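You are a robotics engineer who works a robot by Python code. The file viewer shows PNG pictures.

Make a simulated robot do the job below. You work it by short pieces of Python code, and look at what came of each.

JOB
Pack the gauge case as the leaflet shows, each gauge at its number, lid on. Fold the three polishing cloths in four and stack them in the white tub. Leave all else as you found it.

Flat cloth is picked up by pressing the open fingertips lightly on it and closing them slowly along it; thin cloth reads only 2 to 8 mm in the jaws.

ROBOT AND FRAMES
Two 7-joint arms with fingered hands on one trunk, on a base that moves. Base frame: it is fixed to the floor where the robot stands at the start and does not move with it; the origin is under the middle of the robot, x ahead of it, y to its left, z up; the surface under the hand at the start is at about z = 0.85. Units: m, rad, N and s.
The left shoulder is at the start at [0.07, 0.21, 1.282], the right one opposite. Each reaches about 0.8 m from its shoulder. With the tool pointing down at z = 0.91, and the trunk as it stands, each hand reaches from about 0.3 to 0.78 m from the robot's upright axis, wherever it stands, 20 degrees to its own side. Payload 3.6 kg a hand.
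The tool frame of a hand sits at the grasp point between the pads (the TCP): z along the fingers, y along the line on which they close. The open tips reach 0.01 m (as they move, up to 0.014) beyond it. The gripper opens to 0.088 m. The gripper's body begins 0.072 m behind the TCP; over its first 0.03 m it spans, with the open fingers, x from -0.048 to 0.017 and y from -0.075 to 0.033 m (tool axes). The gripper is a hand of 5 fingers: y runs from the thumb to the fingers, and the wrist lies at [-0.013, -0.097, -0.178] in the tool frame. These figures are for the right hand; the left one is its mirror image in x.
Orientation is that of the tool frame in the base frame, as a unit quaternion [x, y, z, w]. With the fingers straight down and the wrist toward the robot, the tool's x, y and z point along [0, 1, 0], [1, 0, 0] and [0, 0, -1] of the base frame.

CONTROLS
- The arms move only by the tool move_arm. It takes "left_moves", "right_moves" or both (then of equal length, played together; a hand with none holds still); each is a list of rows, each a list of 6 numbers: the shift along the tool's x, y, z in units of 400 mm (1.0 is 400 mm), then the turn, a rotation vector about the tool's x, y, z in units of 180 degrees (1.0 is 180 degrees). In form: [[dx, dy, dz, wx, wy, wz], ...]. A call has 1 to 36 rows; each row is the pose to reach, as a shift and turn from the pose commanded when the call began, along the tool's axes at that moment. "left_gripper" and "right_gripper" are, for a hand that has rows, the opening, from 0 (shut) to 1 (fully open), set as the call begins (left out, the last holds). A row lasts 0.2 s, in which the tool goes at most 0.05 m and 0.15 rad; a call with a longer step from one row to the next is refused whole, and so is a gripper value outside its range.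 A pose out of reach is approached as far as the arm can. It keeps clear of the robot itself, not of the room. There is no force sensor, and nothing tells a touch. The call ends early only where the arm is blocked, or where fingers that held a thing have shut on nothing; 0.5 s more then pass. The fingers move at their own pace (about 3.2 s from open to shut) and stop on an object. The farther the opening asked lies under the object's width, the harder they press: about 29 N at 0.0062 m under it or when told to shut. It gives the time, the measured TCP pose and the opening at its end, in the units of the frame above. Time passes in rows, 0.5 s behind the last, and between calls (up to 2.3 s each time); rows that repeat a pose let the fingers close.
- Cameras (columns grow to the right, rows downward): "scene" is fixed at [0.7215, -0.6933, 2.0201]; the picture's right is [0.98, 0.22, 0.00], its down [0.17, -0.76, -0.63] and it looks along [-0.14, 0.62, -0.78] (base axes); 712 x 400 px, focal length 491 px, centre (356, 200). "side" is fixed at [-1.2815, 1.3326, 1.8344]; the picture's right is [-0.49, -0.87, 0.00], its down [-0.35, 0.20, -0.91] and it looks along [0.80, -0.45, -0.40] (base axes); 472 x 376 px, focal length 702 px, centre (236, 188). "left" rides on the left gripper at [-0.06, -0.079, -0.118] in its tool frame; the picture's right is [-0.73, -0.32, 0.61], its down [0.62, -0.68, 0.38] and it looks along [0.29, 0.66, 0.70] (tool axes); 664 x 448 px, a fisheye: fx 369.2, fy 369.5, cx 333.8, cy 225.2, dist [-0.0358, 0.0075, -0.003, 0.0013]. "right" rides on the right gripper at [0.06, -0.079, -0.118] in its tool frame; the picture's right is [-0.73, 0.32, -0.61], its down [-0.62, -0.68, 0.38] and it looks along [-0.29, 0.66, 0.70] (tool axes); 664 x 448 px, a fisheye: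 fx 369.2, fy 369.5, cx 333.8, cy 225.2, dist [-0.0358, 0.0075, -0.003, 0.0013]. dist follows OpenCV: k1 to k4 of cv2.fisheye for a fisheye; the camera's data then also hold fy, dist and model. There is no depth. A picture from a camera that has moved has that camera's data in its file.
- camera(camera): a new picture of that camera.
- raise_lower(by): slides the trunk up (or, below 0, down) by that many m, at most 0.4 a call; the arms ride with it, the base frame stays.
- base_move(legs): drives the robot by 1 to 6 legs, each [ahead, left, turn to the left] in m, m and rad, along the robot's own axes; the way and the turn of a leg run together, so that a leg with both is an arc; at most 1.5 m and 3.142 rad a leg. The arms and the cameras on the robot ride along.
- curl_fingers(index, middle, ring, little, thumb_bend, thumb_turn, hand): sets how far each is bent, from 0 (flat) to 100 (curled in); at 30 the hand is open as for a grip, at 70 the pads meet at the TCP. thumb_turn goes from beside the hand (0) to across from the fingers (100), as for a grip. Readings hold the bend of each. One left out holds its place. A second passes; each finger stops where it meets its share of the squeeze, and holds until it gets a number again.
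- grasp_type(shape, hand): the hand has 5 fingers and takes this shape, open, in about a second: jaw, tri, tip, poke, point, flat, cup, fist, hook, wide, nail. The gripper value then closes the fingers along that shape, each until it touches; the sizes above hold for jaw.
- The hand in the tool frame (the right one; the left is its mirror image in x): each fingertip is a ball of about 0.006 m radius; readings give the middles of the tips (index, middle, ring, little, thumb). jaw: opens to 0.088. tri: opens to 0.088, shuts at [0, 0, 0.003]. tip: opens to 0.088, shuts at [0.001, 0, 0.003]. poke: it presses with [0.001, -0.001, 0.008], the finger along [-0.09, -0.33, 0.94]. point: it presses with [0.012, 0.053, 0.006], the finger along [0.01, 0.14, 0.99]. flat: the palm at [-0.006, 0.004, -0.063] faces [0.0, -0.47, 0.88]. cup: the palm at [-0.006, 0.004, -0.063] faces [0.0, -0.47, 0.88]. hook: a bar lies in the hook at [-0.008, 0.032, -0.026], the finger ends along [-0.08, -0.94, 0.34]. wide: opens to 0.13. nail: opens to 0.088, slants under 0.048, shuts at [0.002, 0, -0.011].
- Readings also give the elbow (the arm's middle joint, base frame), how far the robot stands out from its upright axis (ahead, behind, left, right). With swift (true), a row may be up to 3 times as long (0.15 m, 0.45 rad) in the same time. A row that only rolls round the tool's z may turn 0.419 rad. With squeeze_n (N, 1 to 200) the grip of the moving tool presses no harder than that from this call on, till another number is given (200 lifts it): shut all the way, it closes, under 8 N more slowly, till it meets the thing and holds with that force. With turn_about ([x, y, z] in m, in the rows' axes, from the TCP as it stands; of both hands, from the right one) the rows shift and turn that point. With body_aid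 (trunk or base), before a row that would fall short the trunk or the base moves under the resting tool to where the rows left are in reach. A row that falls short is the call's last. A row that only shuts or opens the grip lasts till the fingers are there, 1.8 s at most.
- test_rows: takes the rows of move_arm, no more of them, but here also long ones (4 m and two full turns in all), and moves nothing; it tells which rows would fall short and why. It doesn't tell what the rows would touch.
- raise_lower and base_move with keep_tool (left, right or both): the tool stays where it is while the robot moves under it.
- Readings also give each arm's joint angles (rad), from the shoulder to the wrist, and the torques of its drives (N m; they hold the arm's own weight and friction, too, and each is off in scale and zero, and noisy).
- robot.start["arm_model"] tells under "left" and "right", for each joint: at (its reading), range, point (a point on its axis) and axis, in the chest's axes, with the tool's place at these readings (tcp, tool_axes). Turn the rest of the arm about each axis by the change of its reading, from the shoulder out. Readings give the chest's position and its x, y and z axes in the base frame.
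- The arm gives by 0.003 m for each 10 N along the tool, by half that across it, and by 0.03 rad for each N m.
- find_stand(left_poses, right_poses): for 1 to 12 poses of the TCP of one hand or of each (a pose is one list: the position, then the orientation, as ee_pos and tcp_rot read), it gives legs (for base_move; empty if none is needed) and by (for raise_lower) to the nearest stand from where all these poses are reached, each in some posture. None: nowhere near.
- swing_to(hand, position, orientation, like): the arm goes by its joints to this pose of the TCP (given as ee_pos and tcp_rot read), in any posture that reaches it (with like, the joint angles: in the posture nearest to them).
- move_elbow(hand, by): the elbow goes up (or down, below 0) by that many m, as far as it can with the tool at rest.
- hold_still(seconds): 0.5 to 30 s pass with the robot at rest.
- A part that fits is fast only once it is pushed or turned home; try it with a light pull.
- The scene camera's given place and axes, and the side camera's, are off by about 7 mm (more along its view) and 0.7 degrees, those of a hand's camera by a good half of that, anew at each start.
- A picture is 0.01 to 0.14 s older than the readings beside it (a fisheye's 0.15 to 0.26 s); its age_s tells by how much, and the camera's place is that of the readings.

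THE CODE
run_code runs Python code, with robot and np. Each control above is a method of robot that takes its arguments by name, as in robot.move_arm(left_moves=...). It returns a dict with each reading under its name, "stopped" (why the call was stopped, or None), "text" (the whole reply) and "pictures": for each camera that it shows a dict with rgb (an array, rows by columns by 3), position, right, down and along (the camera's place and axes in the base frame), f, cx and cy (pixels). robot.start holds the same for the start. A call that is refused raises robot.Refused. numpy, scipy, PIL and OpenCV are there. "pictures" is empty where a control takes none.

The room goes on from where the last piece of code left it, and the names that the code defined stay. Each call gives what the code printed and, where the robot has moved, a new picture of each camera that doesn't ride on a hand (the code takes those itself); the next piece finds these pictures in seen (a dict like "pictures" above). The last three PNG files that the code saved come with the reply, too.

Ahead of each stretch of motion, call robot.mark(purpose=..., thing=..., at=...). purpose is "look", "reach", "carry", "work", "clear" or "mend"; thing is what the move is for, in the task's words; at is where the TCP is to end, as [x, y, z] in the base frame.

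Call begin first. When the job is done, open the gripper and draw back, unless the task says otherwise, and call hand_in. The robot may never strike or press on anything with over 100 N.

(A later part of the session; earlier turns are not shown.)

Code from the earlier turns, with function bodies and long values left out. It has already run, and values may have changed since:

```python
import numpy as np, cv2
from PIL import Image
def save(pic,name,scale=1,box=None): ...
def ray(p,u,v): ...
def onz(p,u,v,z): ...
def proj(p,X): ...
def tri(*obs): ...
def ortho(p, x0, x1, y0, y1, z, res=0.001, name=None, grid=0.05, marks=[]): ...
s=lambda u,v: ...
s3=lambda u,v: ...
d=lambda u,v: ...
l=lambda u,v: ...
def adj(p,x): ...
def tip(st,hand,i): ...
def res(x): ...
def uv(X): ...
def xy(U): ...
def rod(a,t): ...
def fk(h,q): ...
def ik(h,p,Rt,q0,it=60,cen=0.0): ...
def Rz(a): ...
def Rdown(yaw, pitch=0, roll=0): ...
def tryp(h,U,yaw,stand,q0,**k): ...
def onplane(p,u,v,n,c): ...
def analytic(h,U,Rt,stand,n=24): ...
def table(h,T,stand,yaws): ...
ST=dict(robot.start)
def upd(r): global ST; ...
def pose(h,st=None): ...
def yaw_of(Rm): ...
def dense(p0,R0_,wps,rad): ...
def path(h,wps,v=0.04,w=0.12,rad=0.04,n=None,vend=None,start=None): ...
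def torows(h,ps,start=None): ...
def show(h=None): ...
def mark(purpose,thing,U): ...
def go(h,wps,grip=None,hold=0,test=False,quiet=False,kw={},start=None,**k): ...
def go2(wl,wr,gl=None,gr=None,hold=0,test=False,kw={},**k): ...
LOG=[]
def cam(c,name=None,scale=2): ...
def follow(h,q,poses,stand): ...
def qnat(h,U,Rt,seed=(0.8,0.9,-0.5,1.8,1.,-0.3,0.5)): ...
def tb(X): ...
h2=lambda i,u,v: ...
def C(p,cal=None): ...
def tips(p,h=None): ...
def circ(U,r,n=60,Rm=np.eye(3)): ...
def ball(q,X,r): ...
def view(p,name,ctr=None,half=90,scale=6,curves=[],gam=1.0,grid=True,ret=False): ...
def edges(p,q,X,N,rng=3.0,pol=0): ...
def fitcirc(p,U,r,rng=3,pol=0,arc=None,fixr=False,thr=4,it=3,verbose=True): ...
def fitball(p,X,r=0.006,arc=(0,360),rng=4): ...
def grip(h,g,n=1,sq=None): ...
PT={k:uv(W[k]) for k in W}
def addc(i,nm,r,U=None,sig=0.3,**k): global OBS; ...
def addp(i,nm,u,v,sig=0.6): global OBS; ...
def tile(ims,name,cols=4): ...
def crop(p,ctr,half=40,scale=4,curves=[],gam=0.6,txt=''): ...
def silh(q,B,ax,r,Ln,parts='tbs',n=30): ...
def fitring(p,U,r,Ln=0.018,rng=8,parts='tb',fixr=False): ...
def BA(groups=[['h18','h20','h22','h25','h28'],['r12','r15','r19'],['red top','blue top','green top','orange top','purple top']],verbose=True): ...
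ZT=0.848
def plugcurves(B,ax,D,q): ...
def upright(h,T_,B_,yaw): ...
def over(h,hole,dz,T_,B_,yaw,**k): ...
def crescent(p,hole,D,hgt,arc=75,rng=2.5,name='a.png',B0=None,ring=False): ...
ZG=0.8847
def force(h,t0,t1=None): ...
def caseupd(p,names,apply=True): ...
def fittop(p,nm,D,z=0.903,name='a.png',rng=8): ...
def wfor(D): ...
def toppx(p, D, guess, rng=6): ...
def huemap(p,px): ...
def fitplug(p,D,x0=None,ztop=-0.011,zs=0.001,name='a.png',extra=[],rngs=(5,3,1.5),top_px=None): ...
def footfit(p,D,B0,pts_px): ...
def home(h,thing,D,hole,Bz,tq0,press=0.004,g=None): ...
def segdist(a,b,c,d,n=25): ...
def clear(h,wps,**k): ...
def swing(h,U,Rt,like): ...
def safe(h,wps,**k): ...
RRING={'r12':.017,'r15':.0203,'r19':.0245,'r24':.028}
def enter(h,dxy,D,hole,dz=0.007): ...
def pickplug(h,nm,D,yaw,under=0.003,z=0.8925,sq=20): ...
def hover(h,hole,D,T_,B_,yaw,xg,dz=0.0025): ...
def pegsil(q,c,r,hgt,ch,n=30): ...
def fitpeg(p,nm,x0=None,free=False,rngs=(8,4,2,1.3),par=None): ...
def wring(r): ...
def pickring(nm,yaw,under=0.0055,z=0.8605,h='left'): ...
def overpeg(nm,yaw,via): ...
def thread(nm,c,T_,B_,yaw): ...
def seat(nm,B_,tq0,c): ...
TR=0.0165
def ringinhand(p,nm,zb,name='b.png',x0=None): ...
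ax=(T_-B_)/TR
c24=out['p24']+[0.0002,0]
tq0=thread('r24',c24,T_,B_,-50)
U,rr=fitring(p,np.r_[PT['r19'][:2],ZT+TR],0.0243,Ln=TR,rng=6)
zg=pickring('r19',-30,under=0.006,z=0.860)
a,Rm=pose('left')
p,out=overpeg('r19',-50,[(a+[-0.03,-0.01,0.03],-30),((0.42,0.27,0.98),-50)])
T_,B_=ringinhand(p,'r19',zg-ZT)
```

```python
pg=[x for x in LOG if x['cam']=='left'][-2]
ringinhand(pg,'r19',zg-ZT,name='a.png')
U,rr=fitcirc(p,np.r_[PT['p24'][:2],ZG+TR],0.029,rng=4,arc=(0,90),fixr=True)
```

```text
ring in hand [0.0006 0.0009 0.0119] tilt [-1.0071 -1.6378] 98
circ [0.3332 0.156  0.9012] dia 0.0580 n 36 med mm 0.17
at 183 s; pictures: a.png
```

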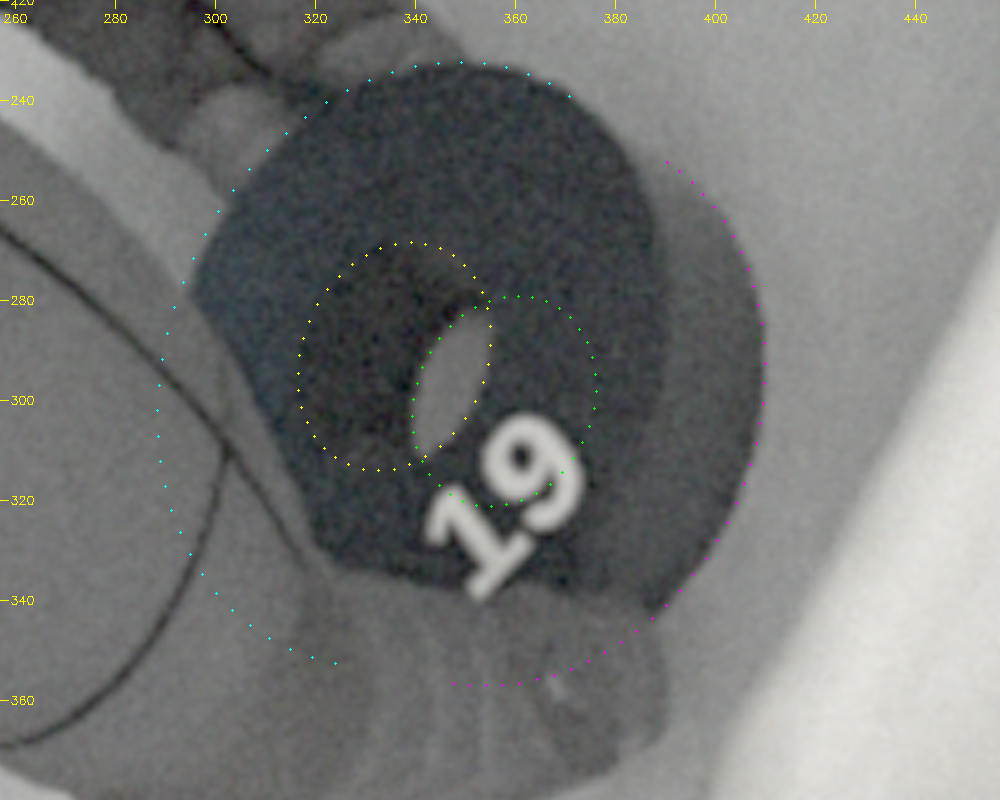

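```python
d_=np.array([0.0005,0.0007,0.0008]);T_=T_+d_;B_=B_+d_
c19=out['p19']+[0.0003,0]
go('left',[over('left',np.r_[c19,ZG],0.028,T_,B_,-50),over('left',np.r_[c19,ZG],-0.002,T_,B_,-50)],test=True)
tq0=thread('r19',c19,T_,B_,-50)
```

```text
3 every row is in reach
left fingertips at the last pose, as now bent (base frame): [[0.269, 0.3, 0.892], [0.277, 0.313, 0.894], [0.252, 0.336, 0.951], [0.257, 0.344, 0.957], [0.225, 0.337, 0.893]]
lag mm [ 0.2573  0.0077 -0.2824] F [ 0.1711 -0.012  -0.2946]
at 186 s; pictures: scene, side, a.png
```

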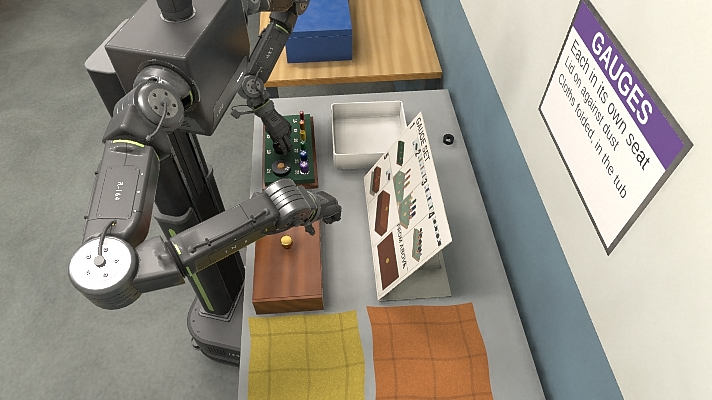

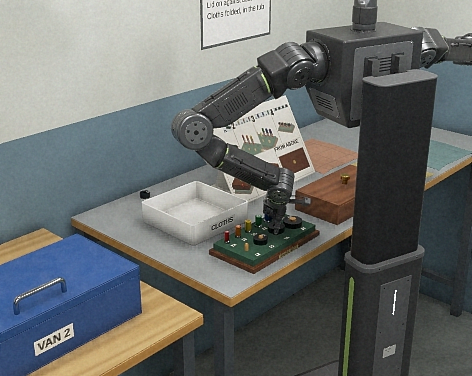

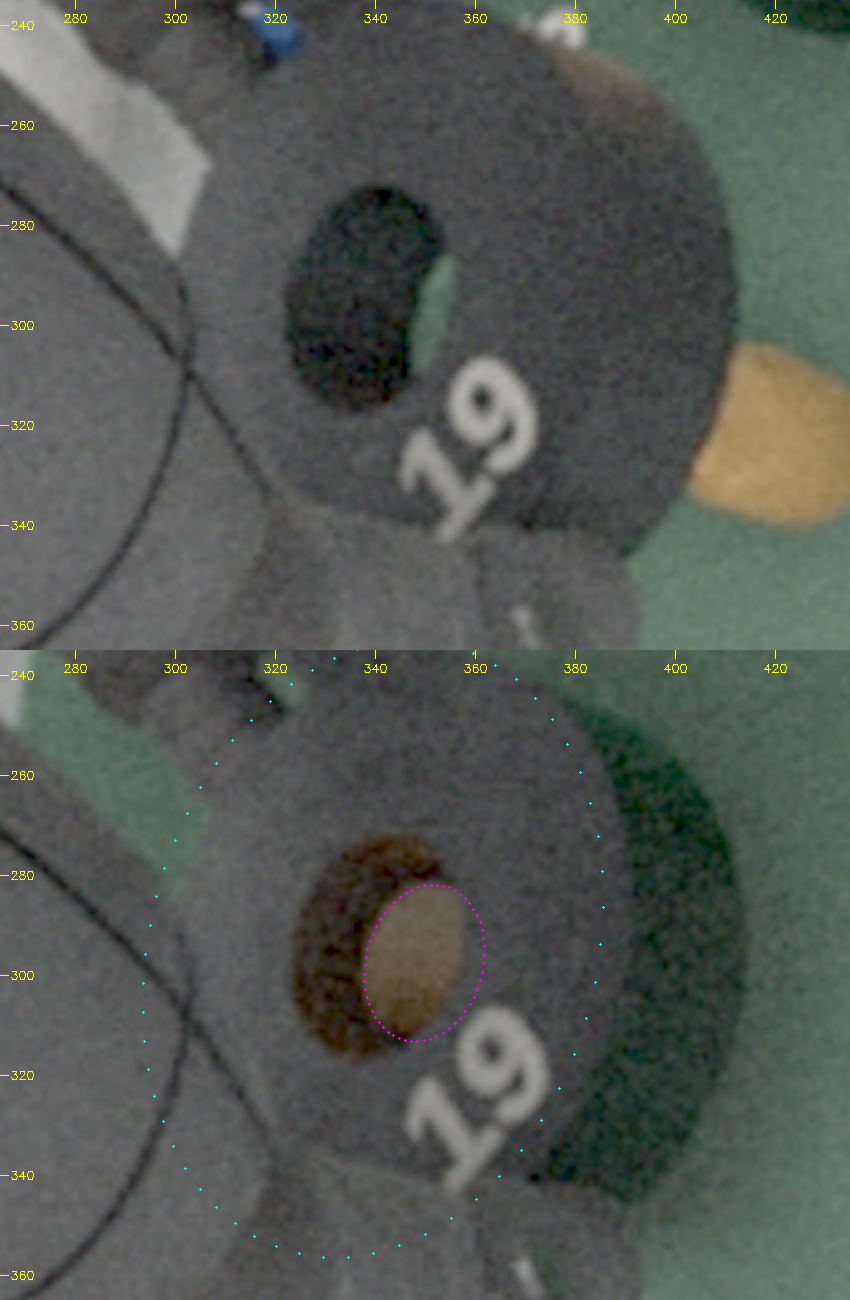

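```python
seat('r19',B_,tq0,c19)
a,Rm=pose('left');mark('reach','ring gauge 12',(0.8765,0.278,0.86))
safe('left',[(a+[0,0,0.07],Rm),((0.66,0.30,0.972),-25),((0.872,0.279,1.025),-12)],grip=0.54)
assert ST['left_joint angles'][1]<1.5
upd(robot.raise_lower(by=-0.12));show('left')
p=cam('left','l.png');U,rr=fitring(p,np.r_[PT['r12'][:2],ZT+TR],0.017,Ln=TR,rng=6);PT['r12']=U
Image.fromarray(crop(p,U,(70,65),6,[circ(U,rr),circ(U-[0,0,TR],rr),circ(U,0.006)],0.5)).save('b.png')
go('left',[(np.r_[U[:2],0.86],-12)],test=True)
```

```text
lag mm [-0.1754 -0.5738  1.8194] F [-0.0119  0.0876 -5.9346]
t 188.8 grip 0.0609 tips [[-0.0073, 0.0403, 0.0028], [0.0067, 0.0362, 0.0035], [0.0006, -0.0371, 0.0026]] stopped None [0.3321 0.2343 0.8957]
left uvz [0.8719 0.28   1.0275] yaw -11.9 z-axis [ 0.0069  0.0041 -1.    ] grip 0.0462 q [1.365, 0.925, -1.911, 1.131, 1.264, -0.463, 0.604] elbow [0.537 0.41  1.345]
t 193.3 base [0.1213, 0.1096, -0.002] chest [0.1262, 0.1105, 1.397] stopped None
left uvz [0.8713 0.2805 0.9082] yaw -11.9 z-axis [ 0.0069  0.0041 -1.    ] grip 0.0462 q [1.379, 0.923, -1.934, 1.134, 1.269, -0.456, 0.613] elbow [0.537 0.41  1.228]
t 195.3 base [0.1213, 0.1096, -0.002] chest [0.1258, 0.1106, 1.277] stopped None
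ring [0.877  0.2775] dia 0.0357 60 med 0.14
3 every row is in reach
left fingertips at the last pose, as now bent (base frame): [[0.788, 0.517, 0.857], [0.786, 0.531, 0.856], [0.75, 0.542, 0.906], [0.748, 0.551, 0.912], [0.728, 0.519, 0.858]]
at 195 s; pictures: scene, side, c.png, l.png, b.png
```

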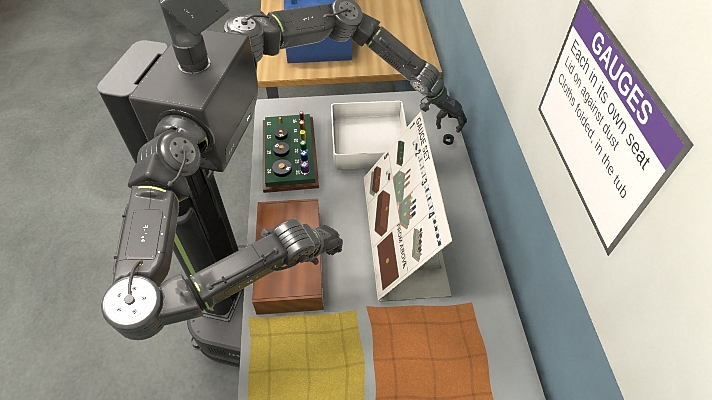

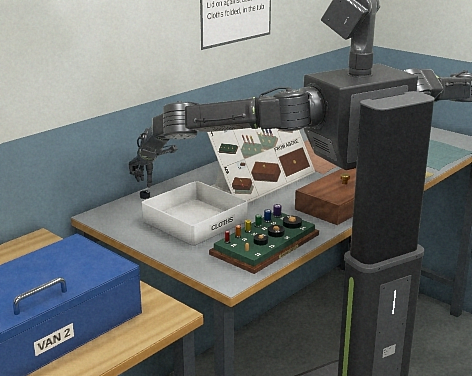

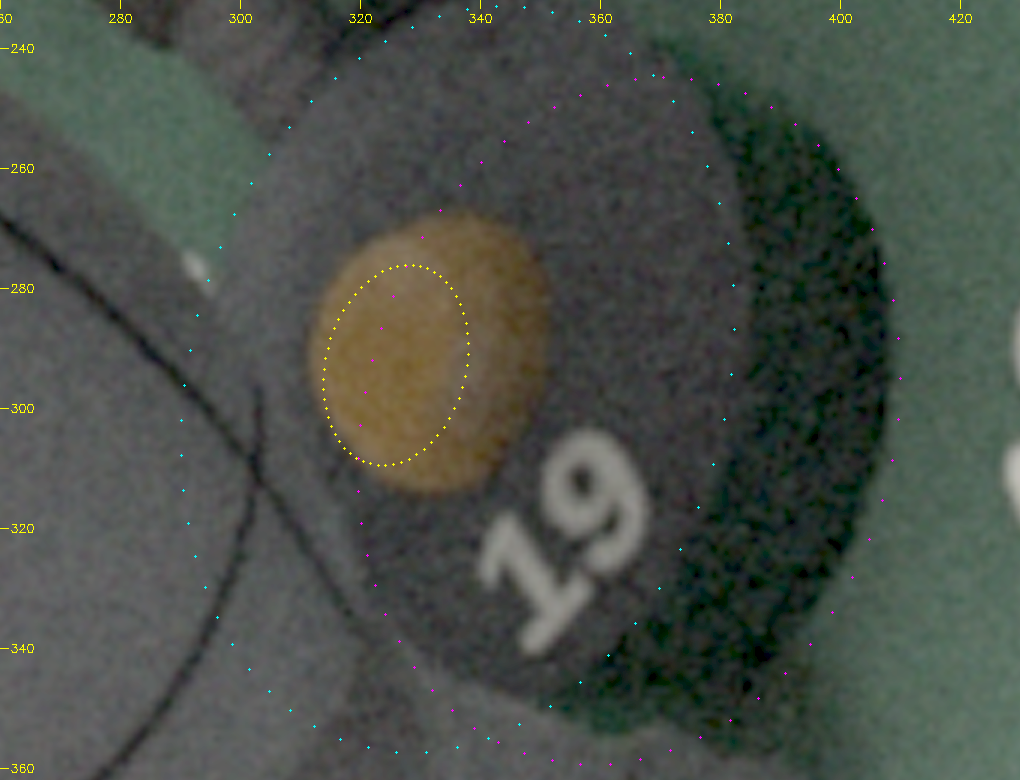

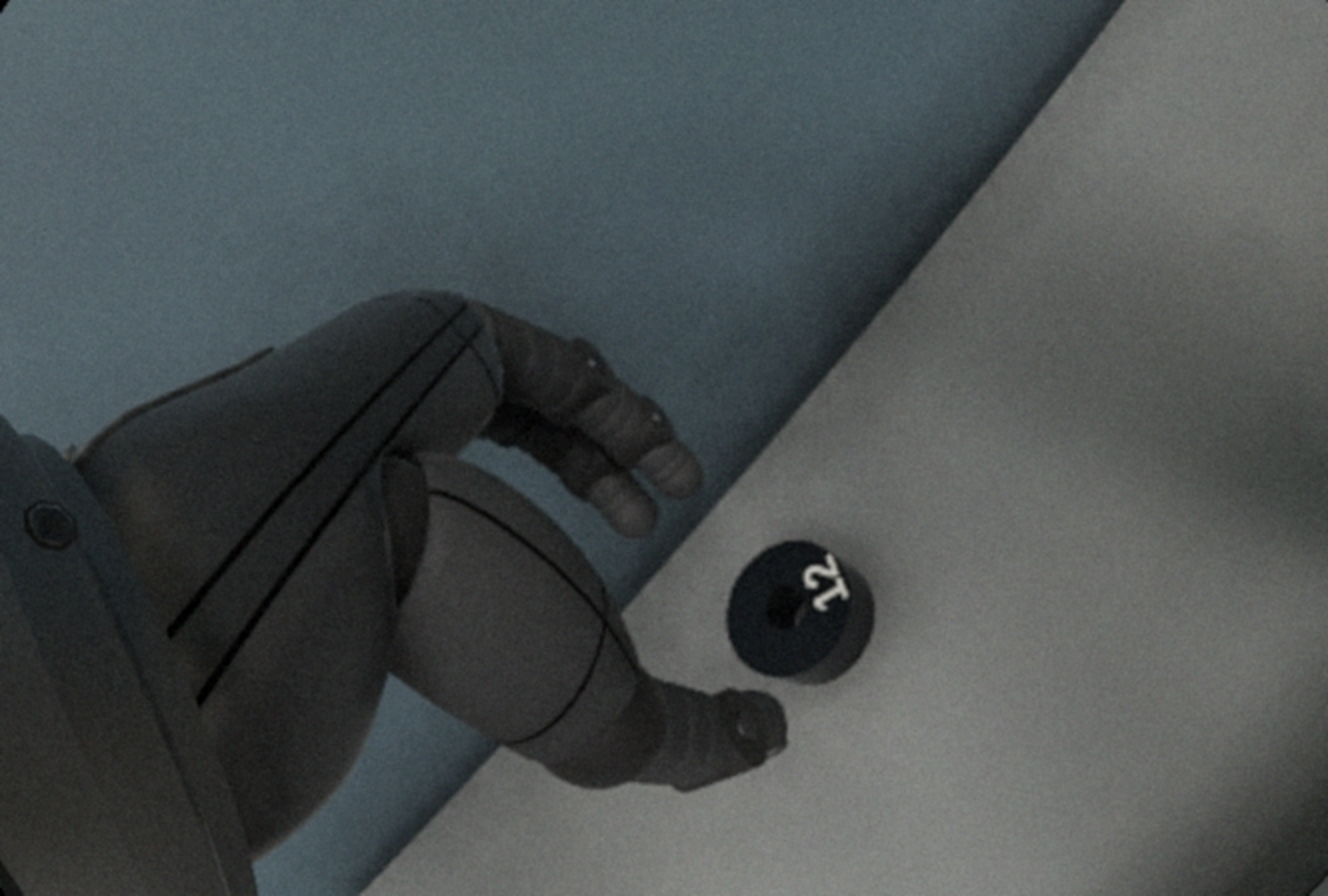

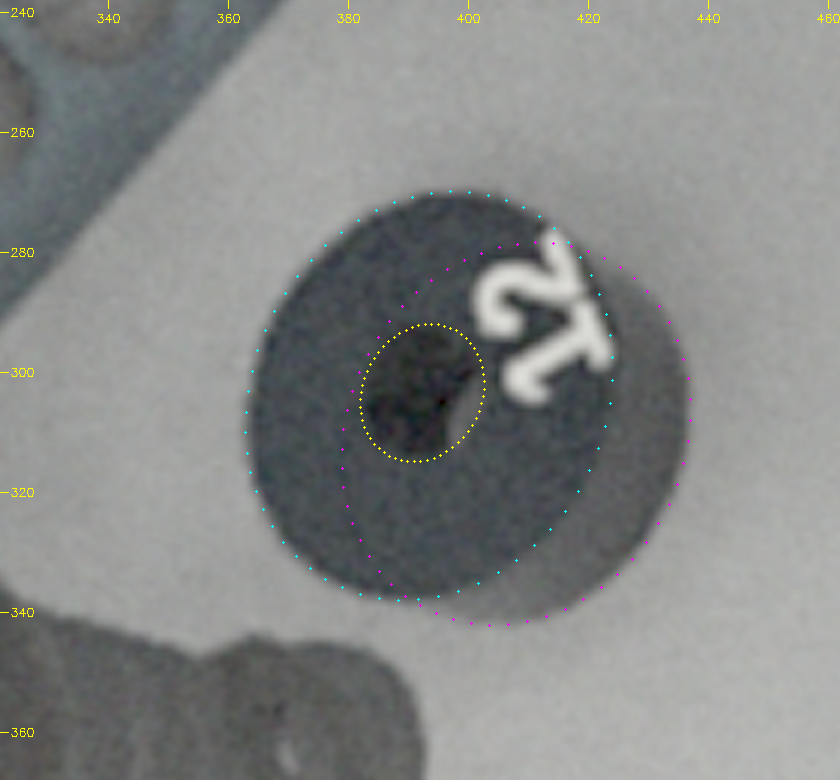

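```python
show('left'); show('right')
print(PT['r12'],RRING)
```

```text
left uvz [0.8713 0.2805 0.9082] yaw -11.9 z-axis [ 0.0069  0.0041 -1.    ] grip 0.0462 q [1.379, 0.923, -1.934, 1.134, 1.269, -0.456, 0.613] elbow [0.537 0.41  1.228]
t 195.3 base [0.1213, 0.1096, -0.002] chest [0.1258, 0.1106, 1.277] stopped None
right uvz [ 0.4521 -0.2488  1.0357] yaw 50.5 z-axis [-0.0001 -0.0045 -1.    ] grip 0.0342 q [0.691, 1.367, -0.85, 2.264, 1.599, -0.955, -0.424] elbow [ 0.133 -0.455  1.225]
t 195.3 base [0.1213, 0.1096, -0.002] chest [0.1258, 0.1106, 1.277] stopped None
[0.877  0.2775 0.8645] {'r12': 0.017, 'r15': 0.0203, 'r19': 0.025, 'r24': 0.029}
at 195 s; pictures: none, as the robot has not moved
```

```python
RRING['r12']=0.0177
mark('reach','ring gauge 12',np.r_[PT['r12'][:2],0.86])
zg=pickring('r12',-12,under=0.0055,z=0.860);print(zg)
```

```text
left uvz [0.8766 0.2772 0.8602] yaw -11.9 z-axis [-0.0024 -0.0038 -1.    ] grip 0.0462 q [1.246, 0.812, -1.892, 0.929, 1.414, -0.37, 0.459] elbow [0.544 0.382 1.195]
t 196.7 base [0.1213, 0.1096, -0.002] chest [0.1255, 0.1103, 1.2772] stopped None
t 198.4 grip 0.0288 tips [[-0.0086, 0.02, 0.004], [0.0083, 0.0207, 0.0034], [0.0006, -0.0212, 0.0015]] stopped None [0.8766 0.2773 0.8596]
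0.8596
at 198 s; pictures: scene, side, a.png
```

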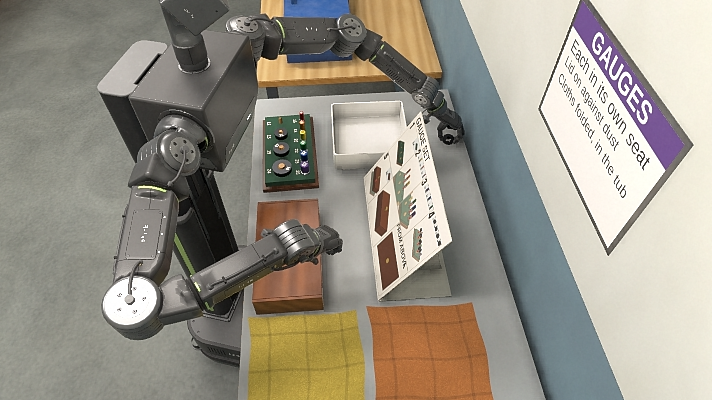

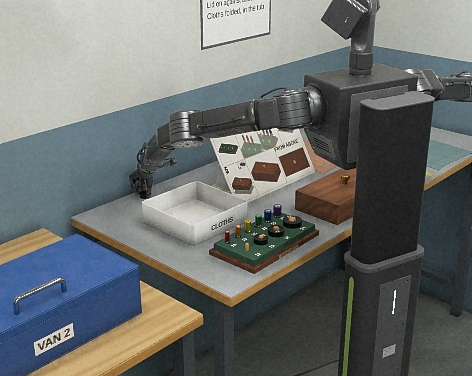

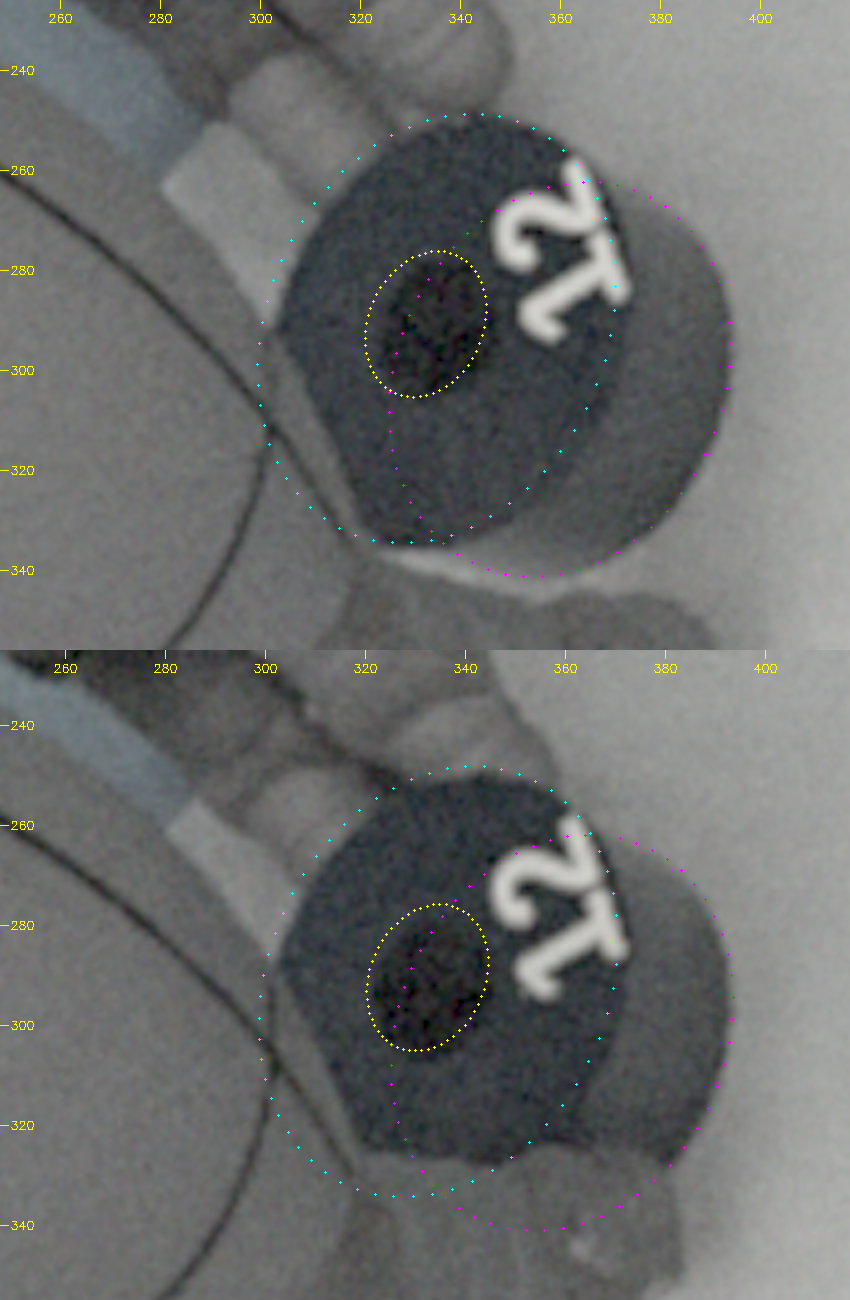

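```python
mark('carry','ring gauge 12',np.r_[PT['p12'][:2],0.897])
upd(robot.raise_lower(by=0.12));show('left')
p,out=overpeg('r12',-50,[((0.70,0.31,0.985),-25),((0.45,0.36,0.98),-50)])
T_,B_=ringinhand(p,'r12',zg-ZT)
```

```text
left uvz [0.8768 0.2773 0.9784] yaw -11.9 z-axis [-0.0024 -0.0038 -1.    ] grip 0.0282 q [1.248, 0.81, -1.904, 0.927, 1.419, -0.365, 0.461] elbow [0.545 0.38  1.315]
t 200.5 base [0.1213, 0.1096, -0.002] chest [0.1266, 0.1106, 1.3973] stopped None
left uvz [0.3291 0.3685 0.9662] yaw -50.2 z-axis [-0.0004  0.002  -1.    ] grip 0.0297 q [-0.119, 1.693, -1.682, 2.204, -1.522, -0.731, 2.26] elbow [0.367 0.546 1.406]
t 205.4 base [0.1213, 0.1096, -0.002] chest [0.1239, 0.1108, 1.3967] stopped None
94 p12 [0.3264 0.3661 0.0059 0.021  0.0028] 85 med 0.23
   shift [-3.5703 -1.8981]
ring in hand [ 0.0011 -0.0014  0.0117] tilt [-1.7388  0.2509] 103
at 205 s; pictures: scene, side, l.png, a.png, b.png
```

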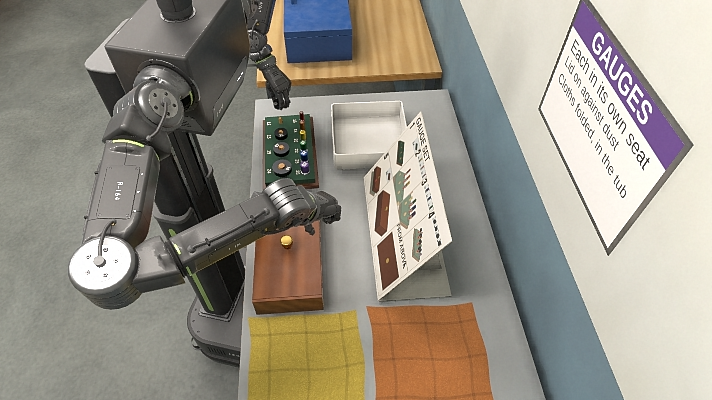

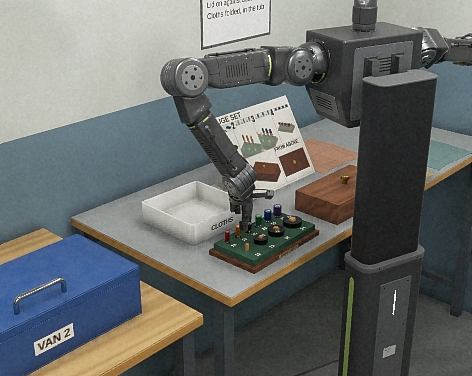

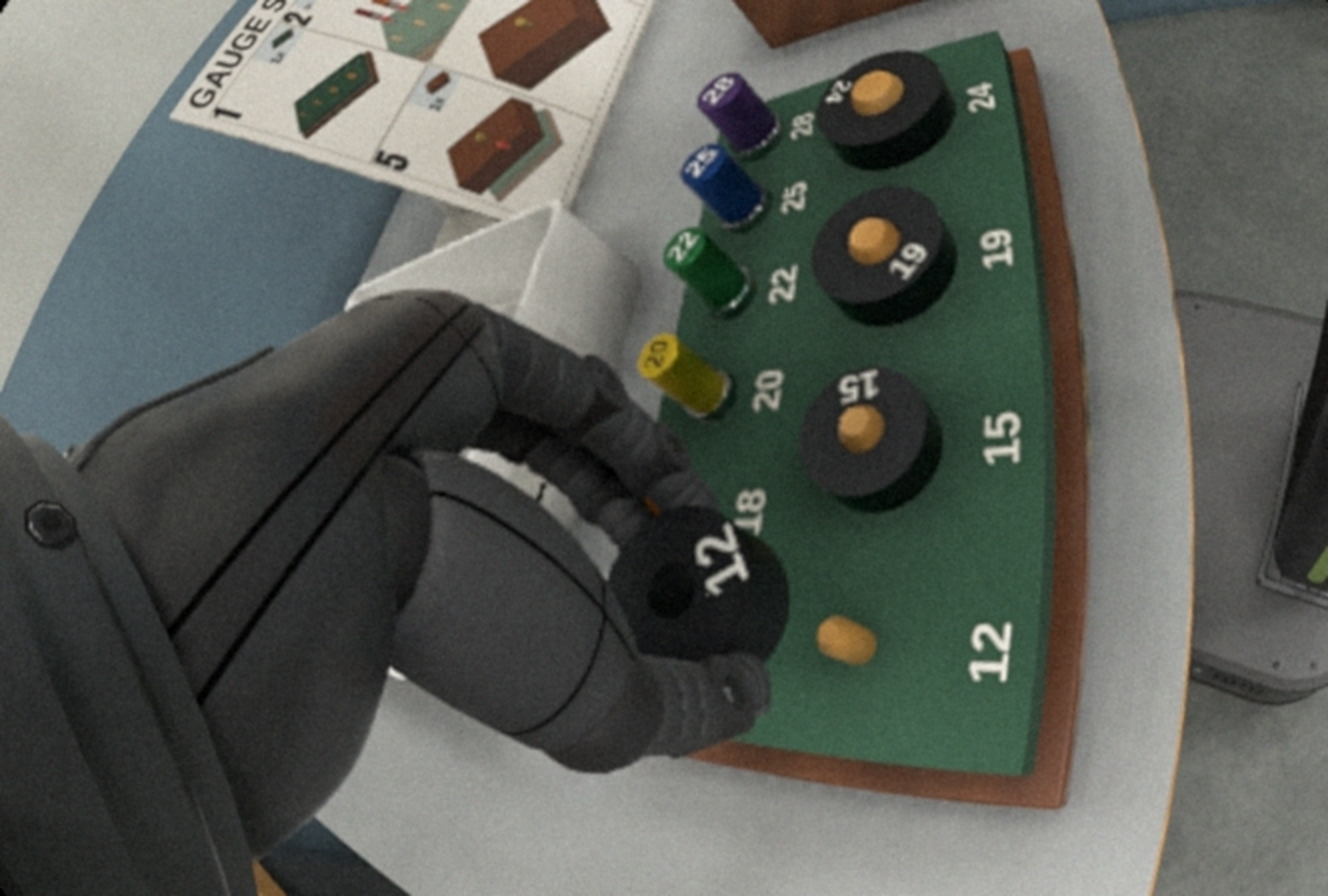

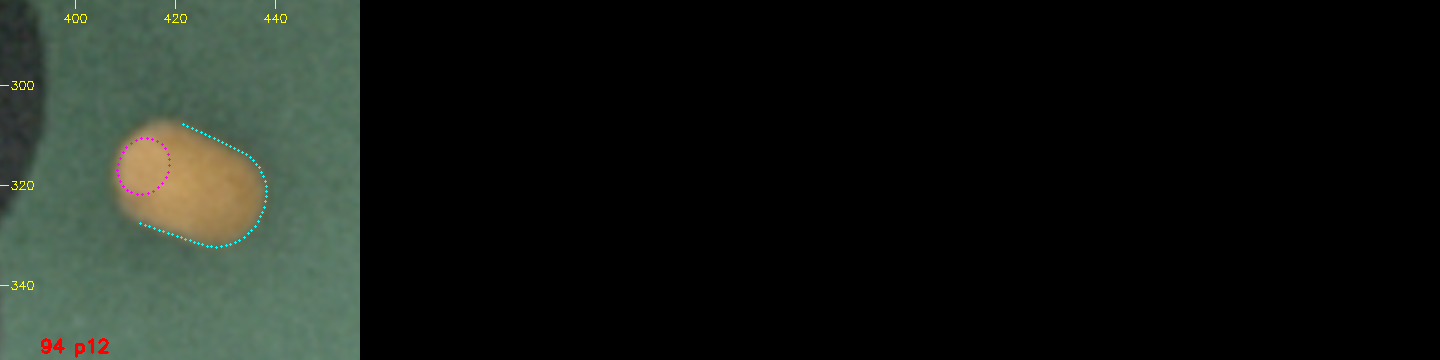

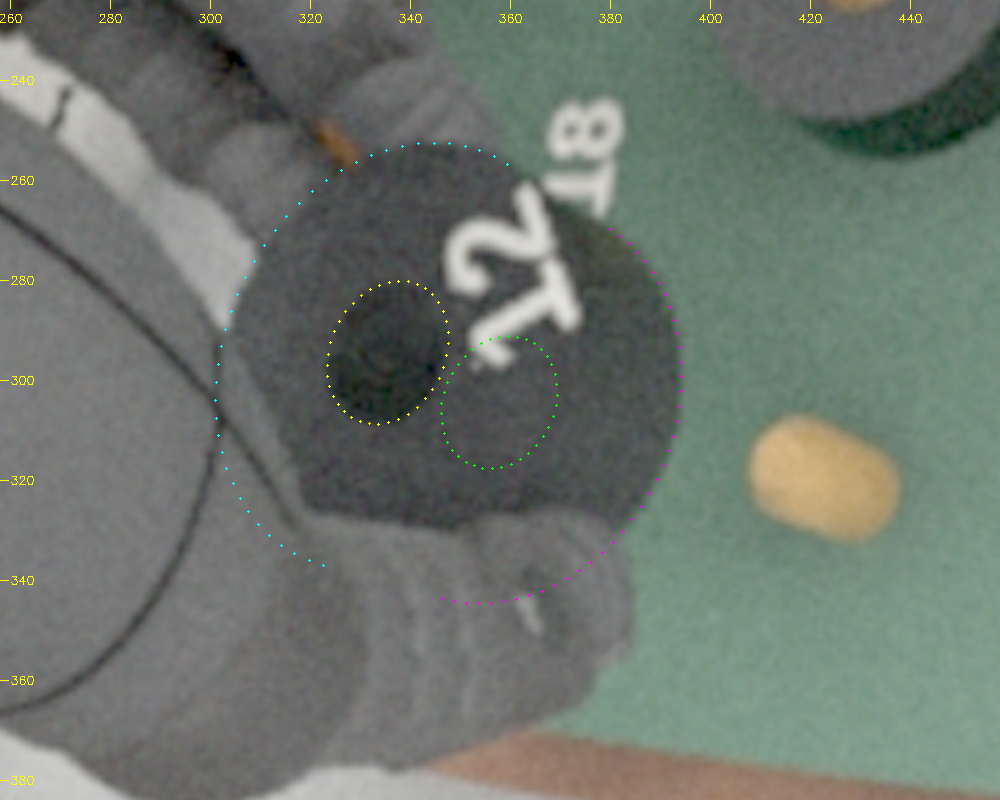

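```python
p=cam('left','l.png');x,im=fitpeg(p,'p12',rngs=(6,3,1.5));print(x,PT['p12'],PT['p15'],PT['p19'],PT['p24'])
T_,B_=ringinhand(p,'r12',zg-ZT)
show('left')
ortho(C(p),0.25,0.45,0.10,0.42,ZG,0.0004,'c.png',0.01)
```

```text
95 p12 [0.3265 0.3661 0.0059 0.021  0.0028] 85 med 0.25
[0.3265 0.3661 0.0059 0.021  0.0028] [0.33   0.368  0.9087] [0.331  0.306  0.9081] [0.333  0.236  0.9077] [0.3347 0.156  0.907 ]
ring in hand [ 0.0012 -0.0015  0.0117] tilt [-2.3198  0.7999] 101
left uvz [0.3291 0.3685 0.9662] yaw -50.2 z-axis [-0.0004  0.002  -1.    ] grip 0.0297 q [-0.119, 1.693, -1.682, 2.204, -1.522, -0.731, 2.26] elbow [0.367 0.546 1.406]
t 205.4 base [0.1213, 0.1096, -0.002] chest [0.1239, 0.1108, 1.3967] stopped None
at 205 s; pictures: l.png, b.png, c.png
```

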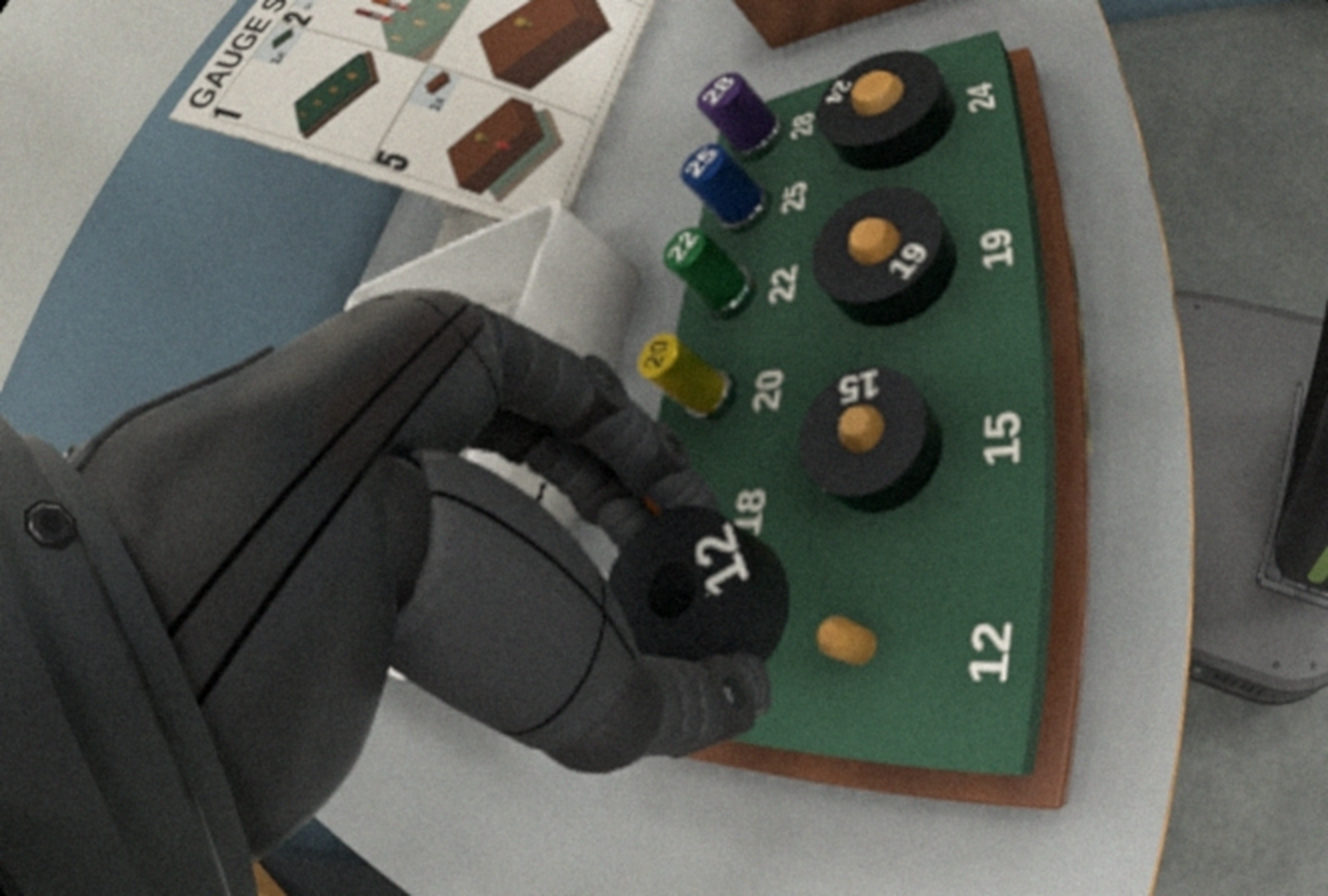

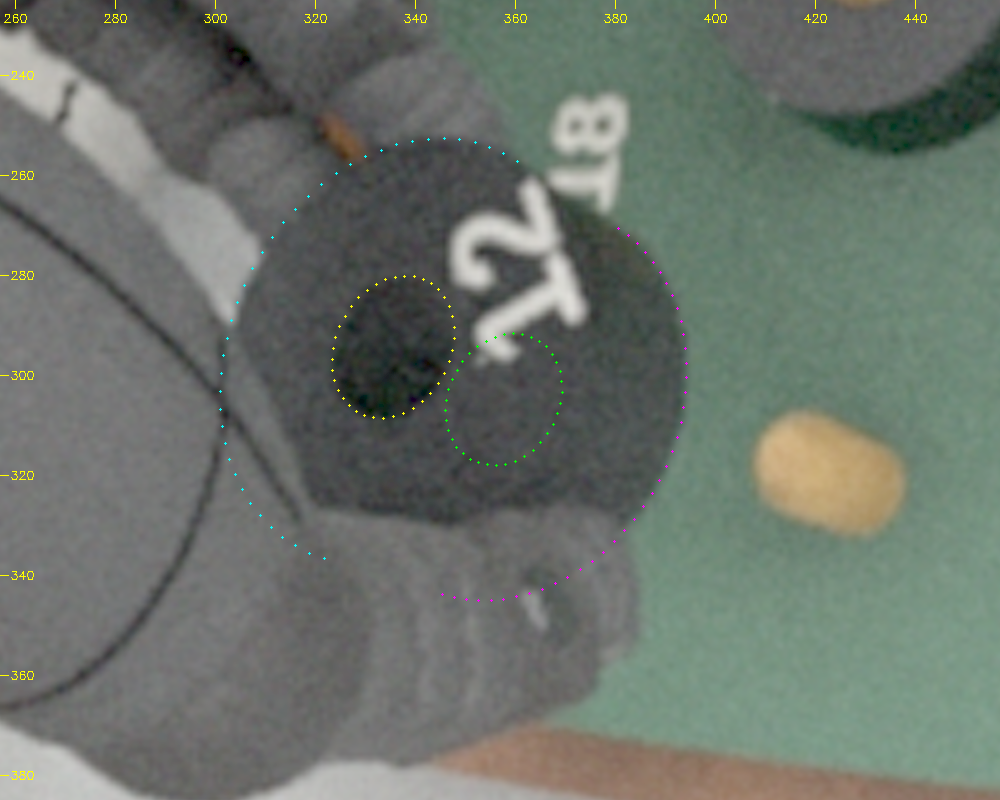

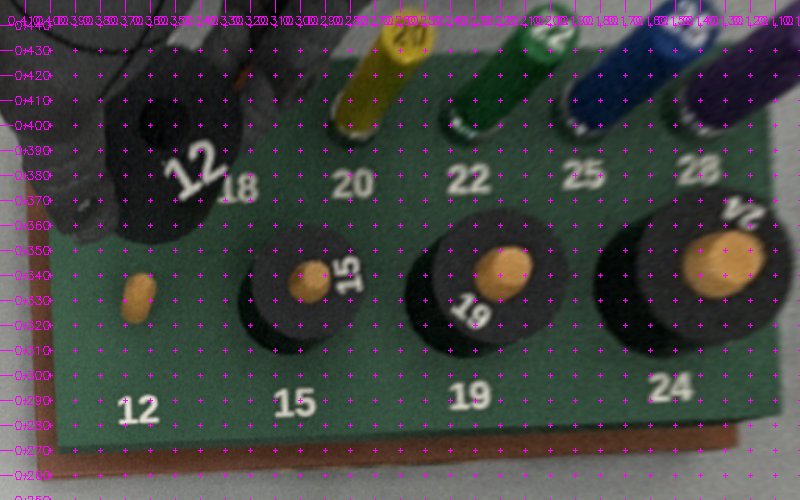

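```python
c12=x[:2].copy()
go('left',[over('left',np.r_[c12,ZG],0.0,T_,B_,-50)],v=0.02,test=True)
tq0=thread('r12',c12,T_,B_,-50);show('left')
```

```text
5 every row is in reach
left fingertips at the last pose, as now bent (base frame): [[0.218, 0.427, 0.893], [0.227, 0.439, 0.893], [0.215, 0.467, 0.95], [0.221, 0.475, 0.953], [0.188, 0.456, 0.893]]
lag mm [-0.4383  0.4608  0.0669] F [ 0.338  -1.0168 -4.1012]
left uvz [0.3264 0.3651 0.9085] yaw -49.9 z-axis [-0.0273 -0.0362 -0.999 ] grip 0.0297 q [-0.11, 1.513, -1.656, 1.998, -1.567, -0.696, 2.367] elbow [0.361 0.543 1.351]
t 208.6 base [0.1213, 0.1096, -0.002] chest [0.1239, 0.1108, 1.3967] stopped None
at 209 s; pictures: scene, side, a.png
```

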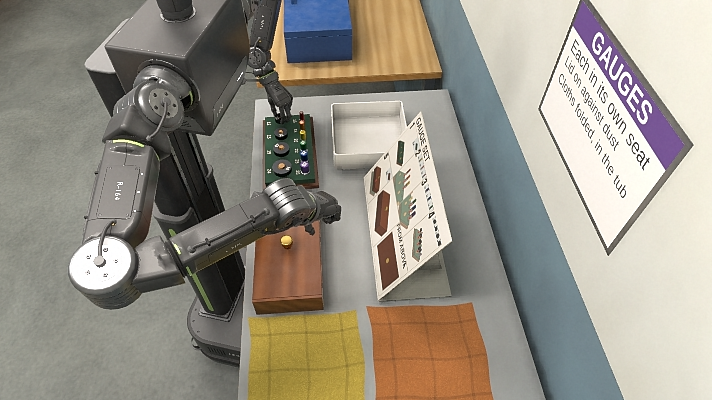

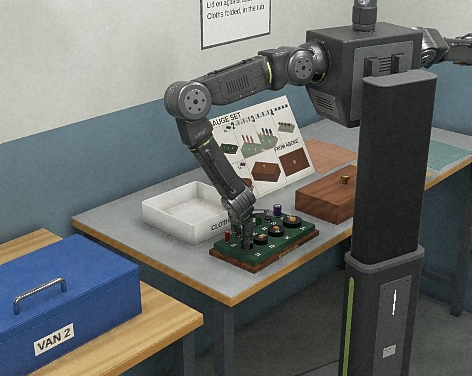

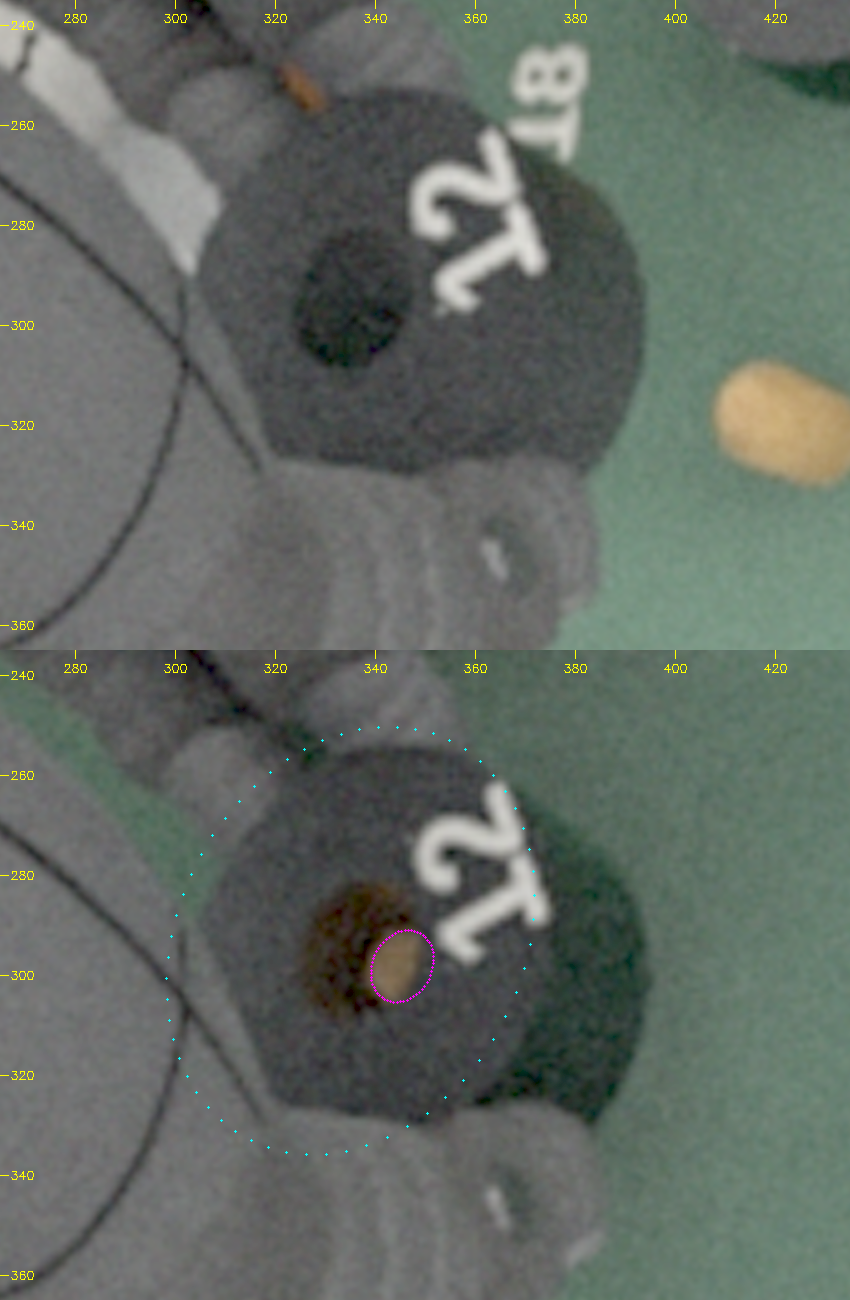

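```python
seat('r12',B_,tq0,c12)
```

```text
lag mm [-0.0213 -0.4118  2.0697] F [ 0.0064 -0.577  -8.5262]
t 212.1 grip 0.0477 tips [[-0.0073, 0.0292, 0.0031], [0.0073, 0.031, 0.0031], [0.0006, -0.0316, 0.0023]] stopped None [0.3261 0.3651 0.8959]
at 212 s; pictures: scene, side, c.png
```

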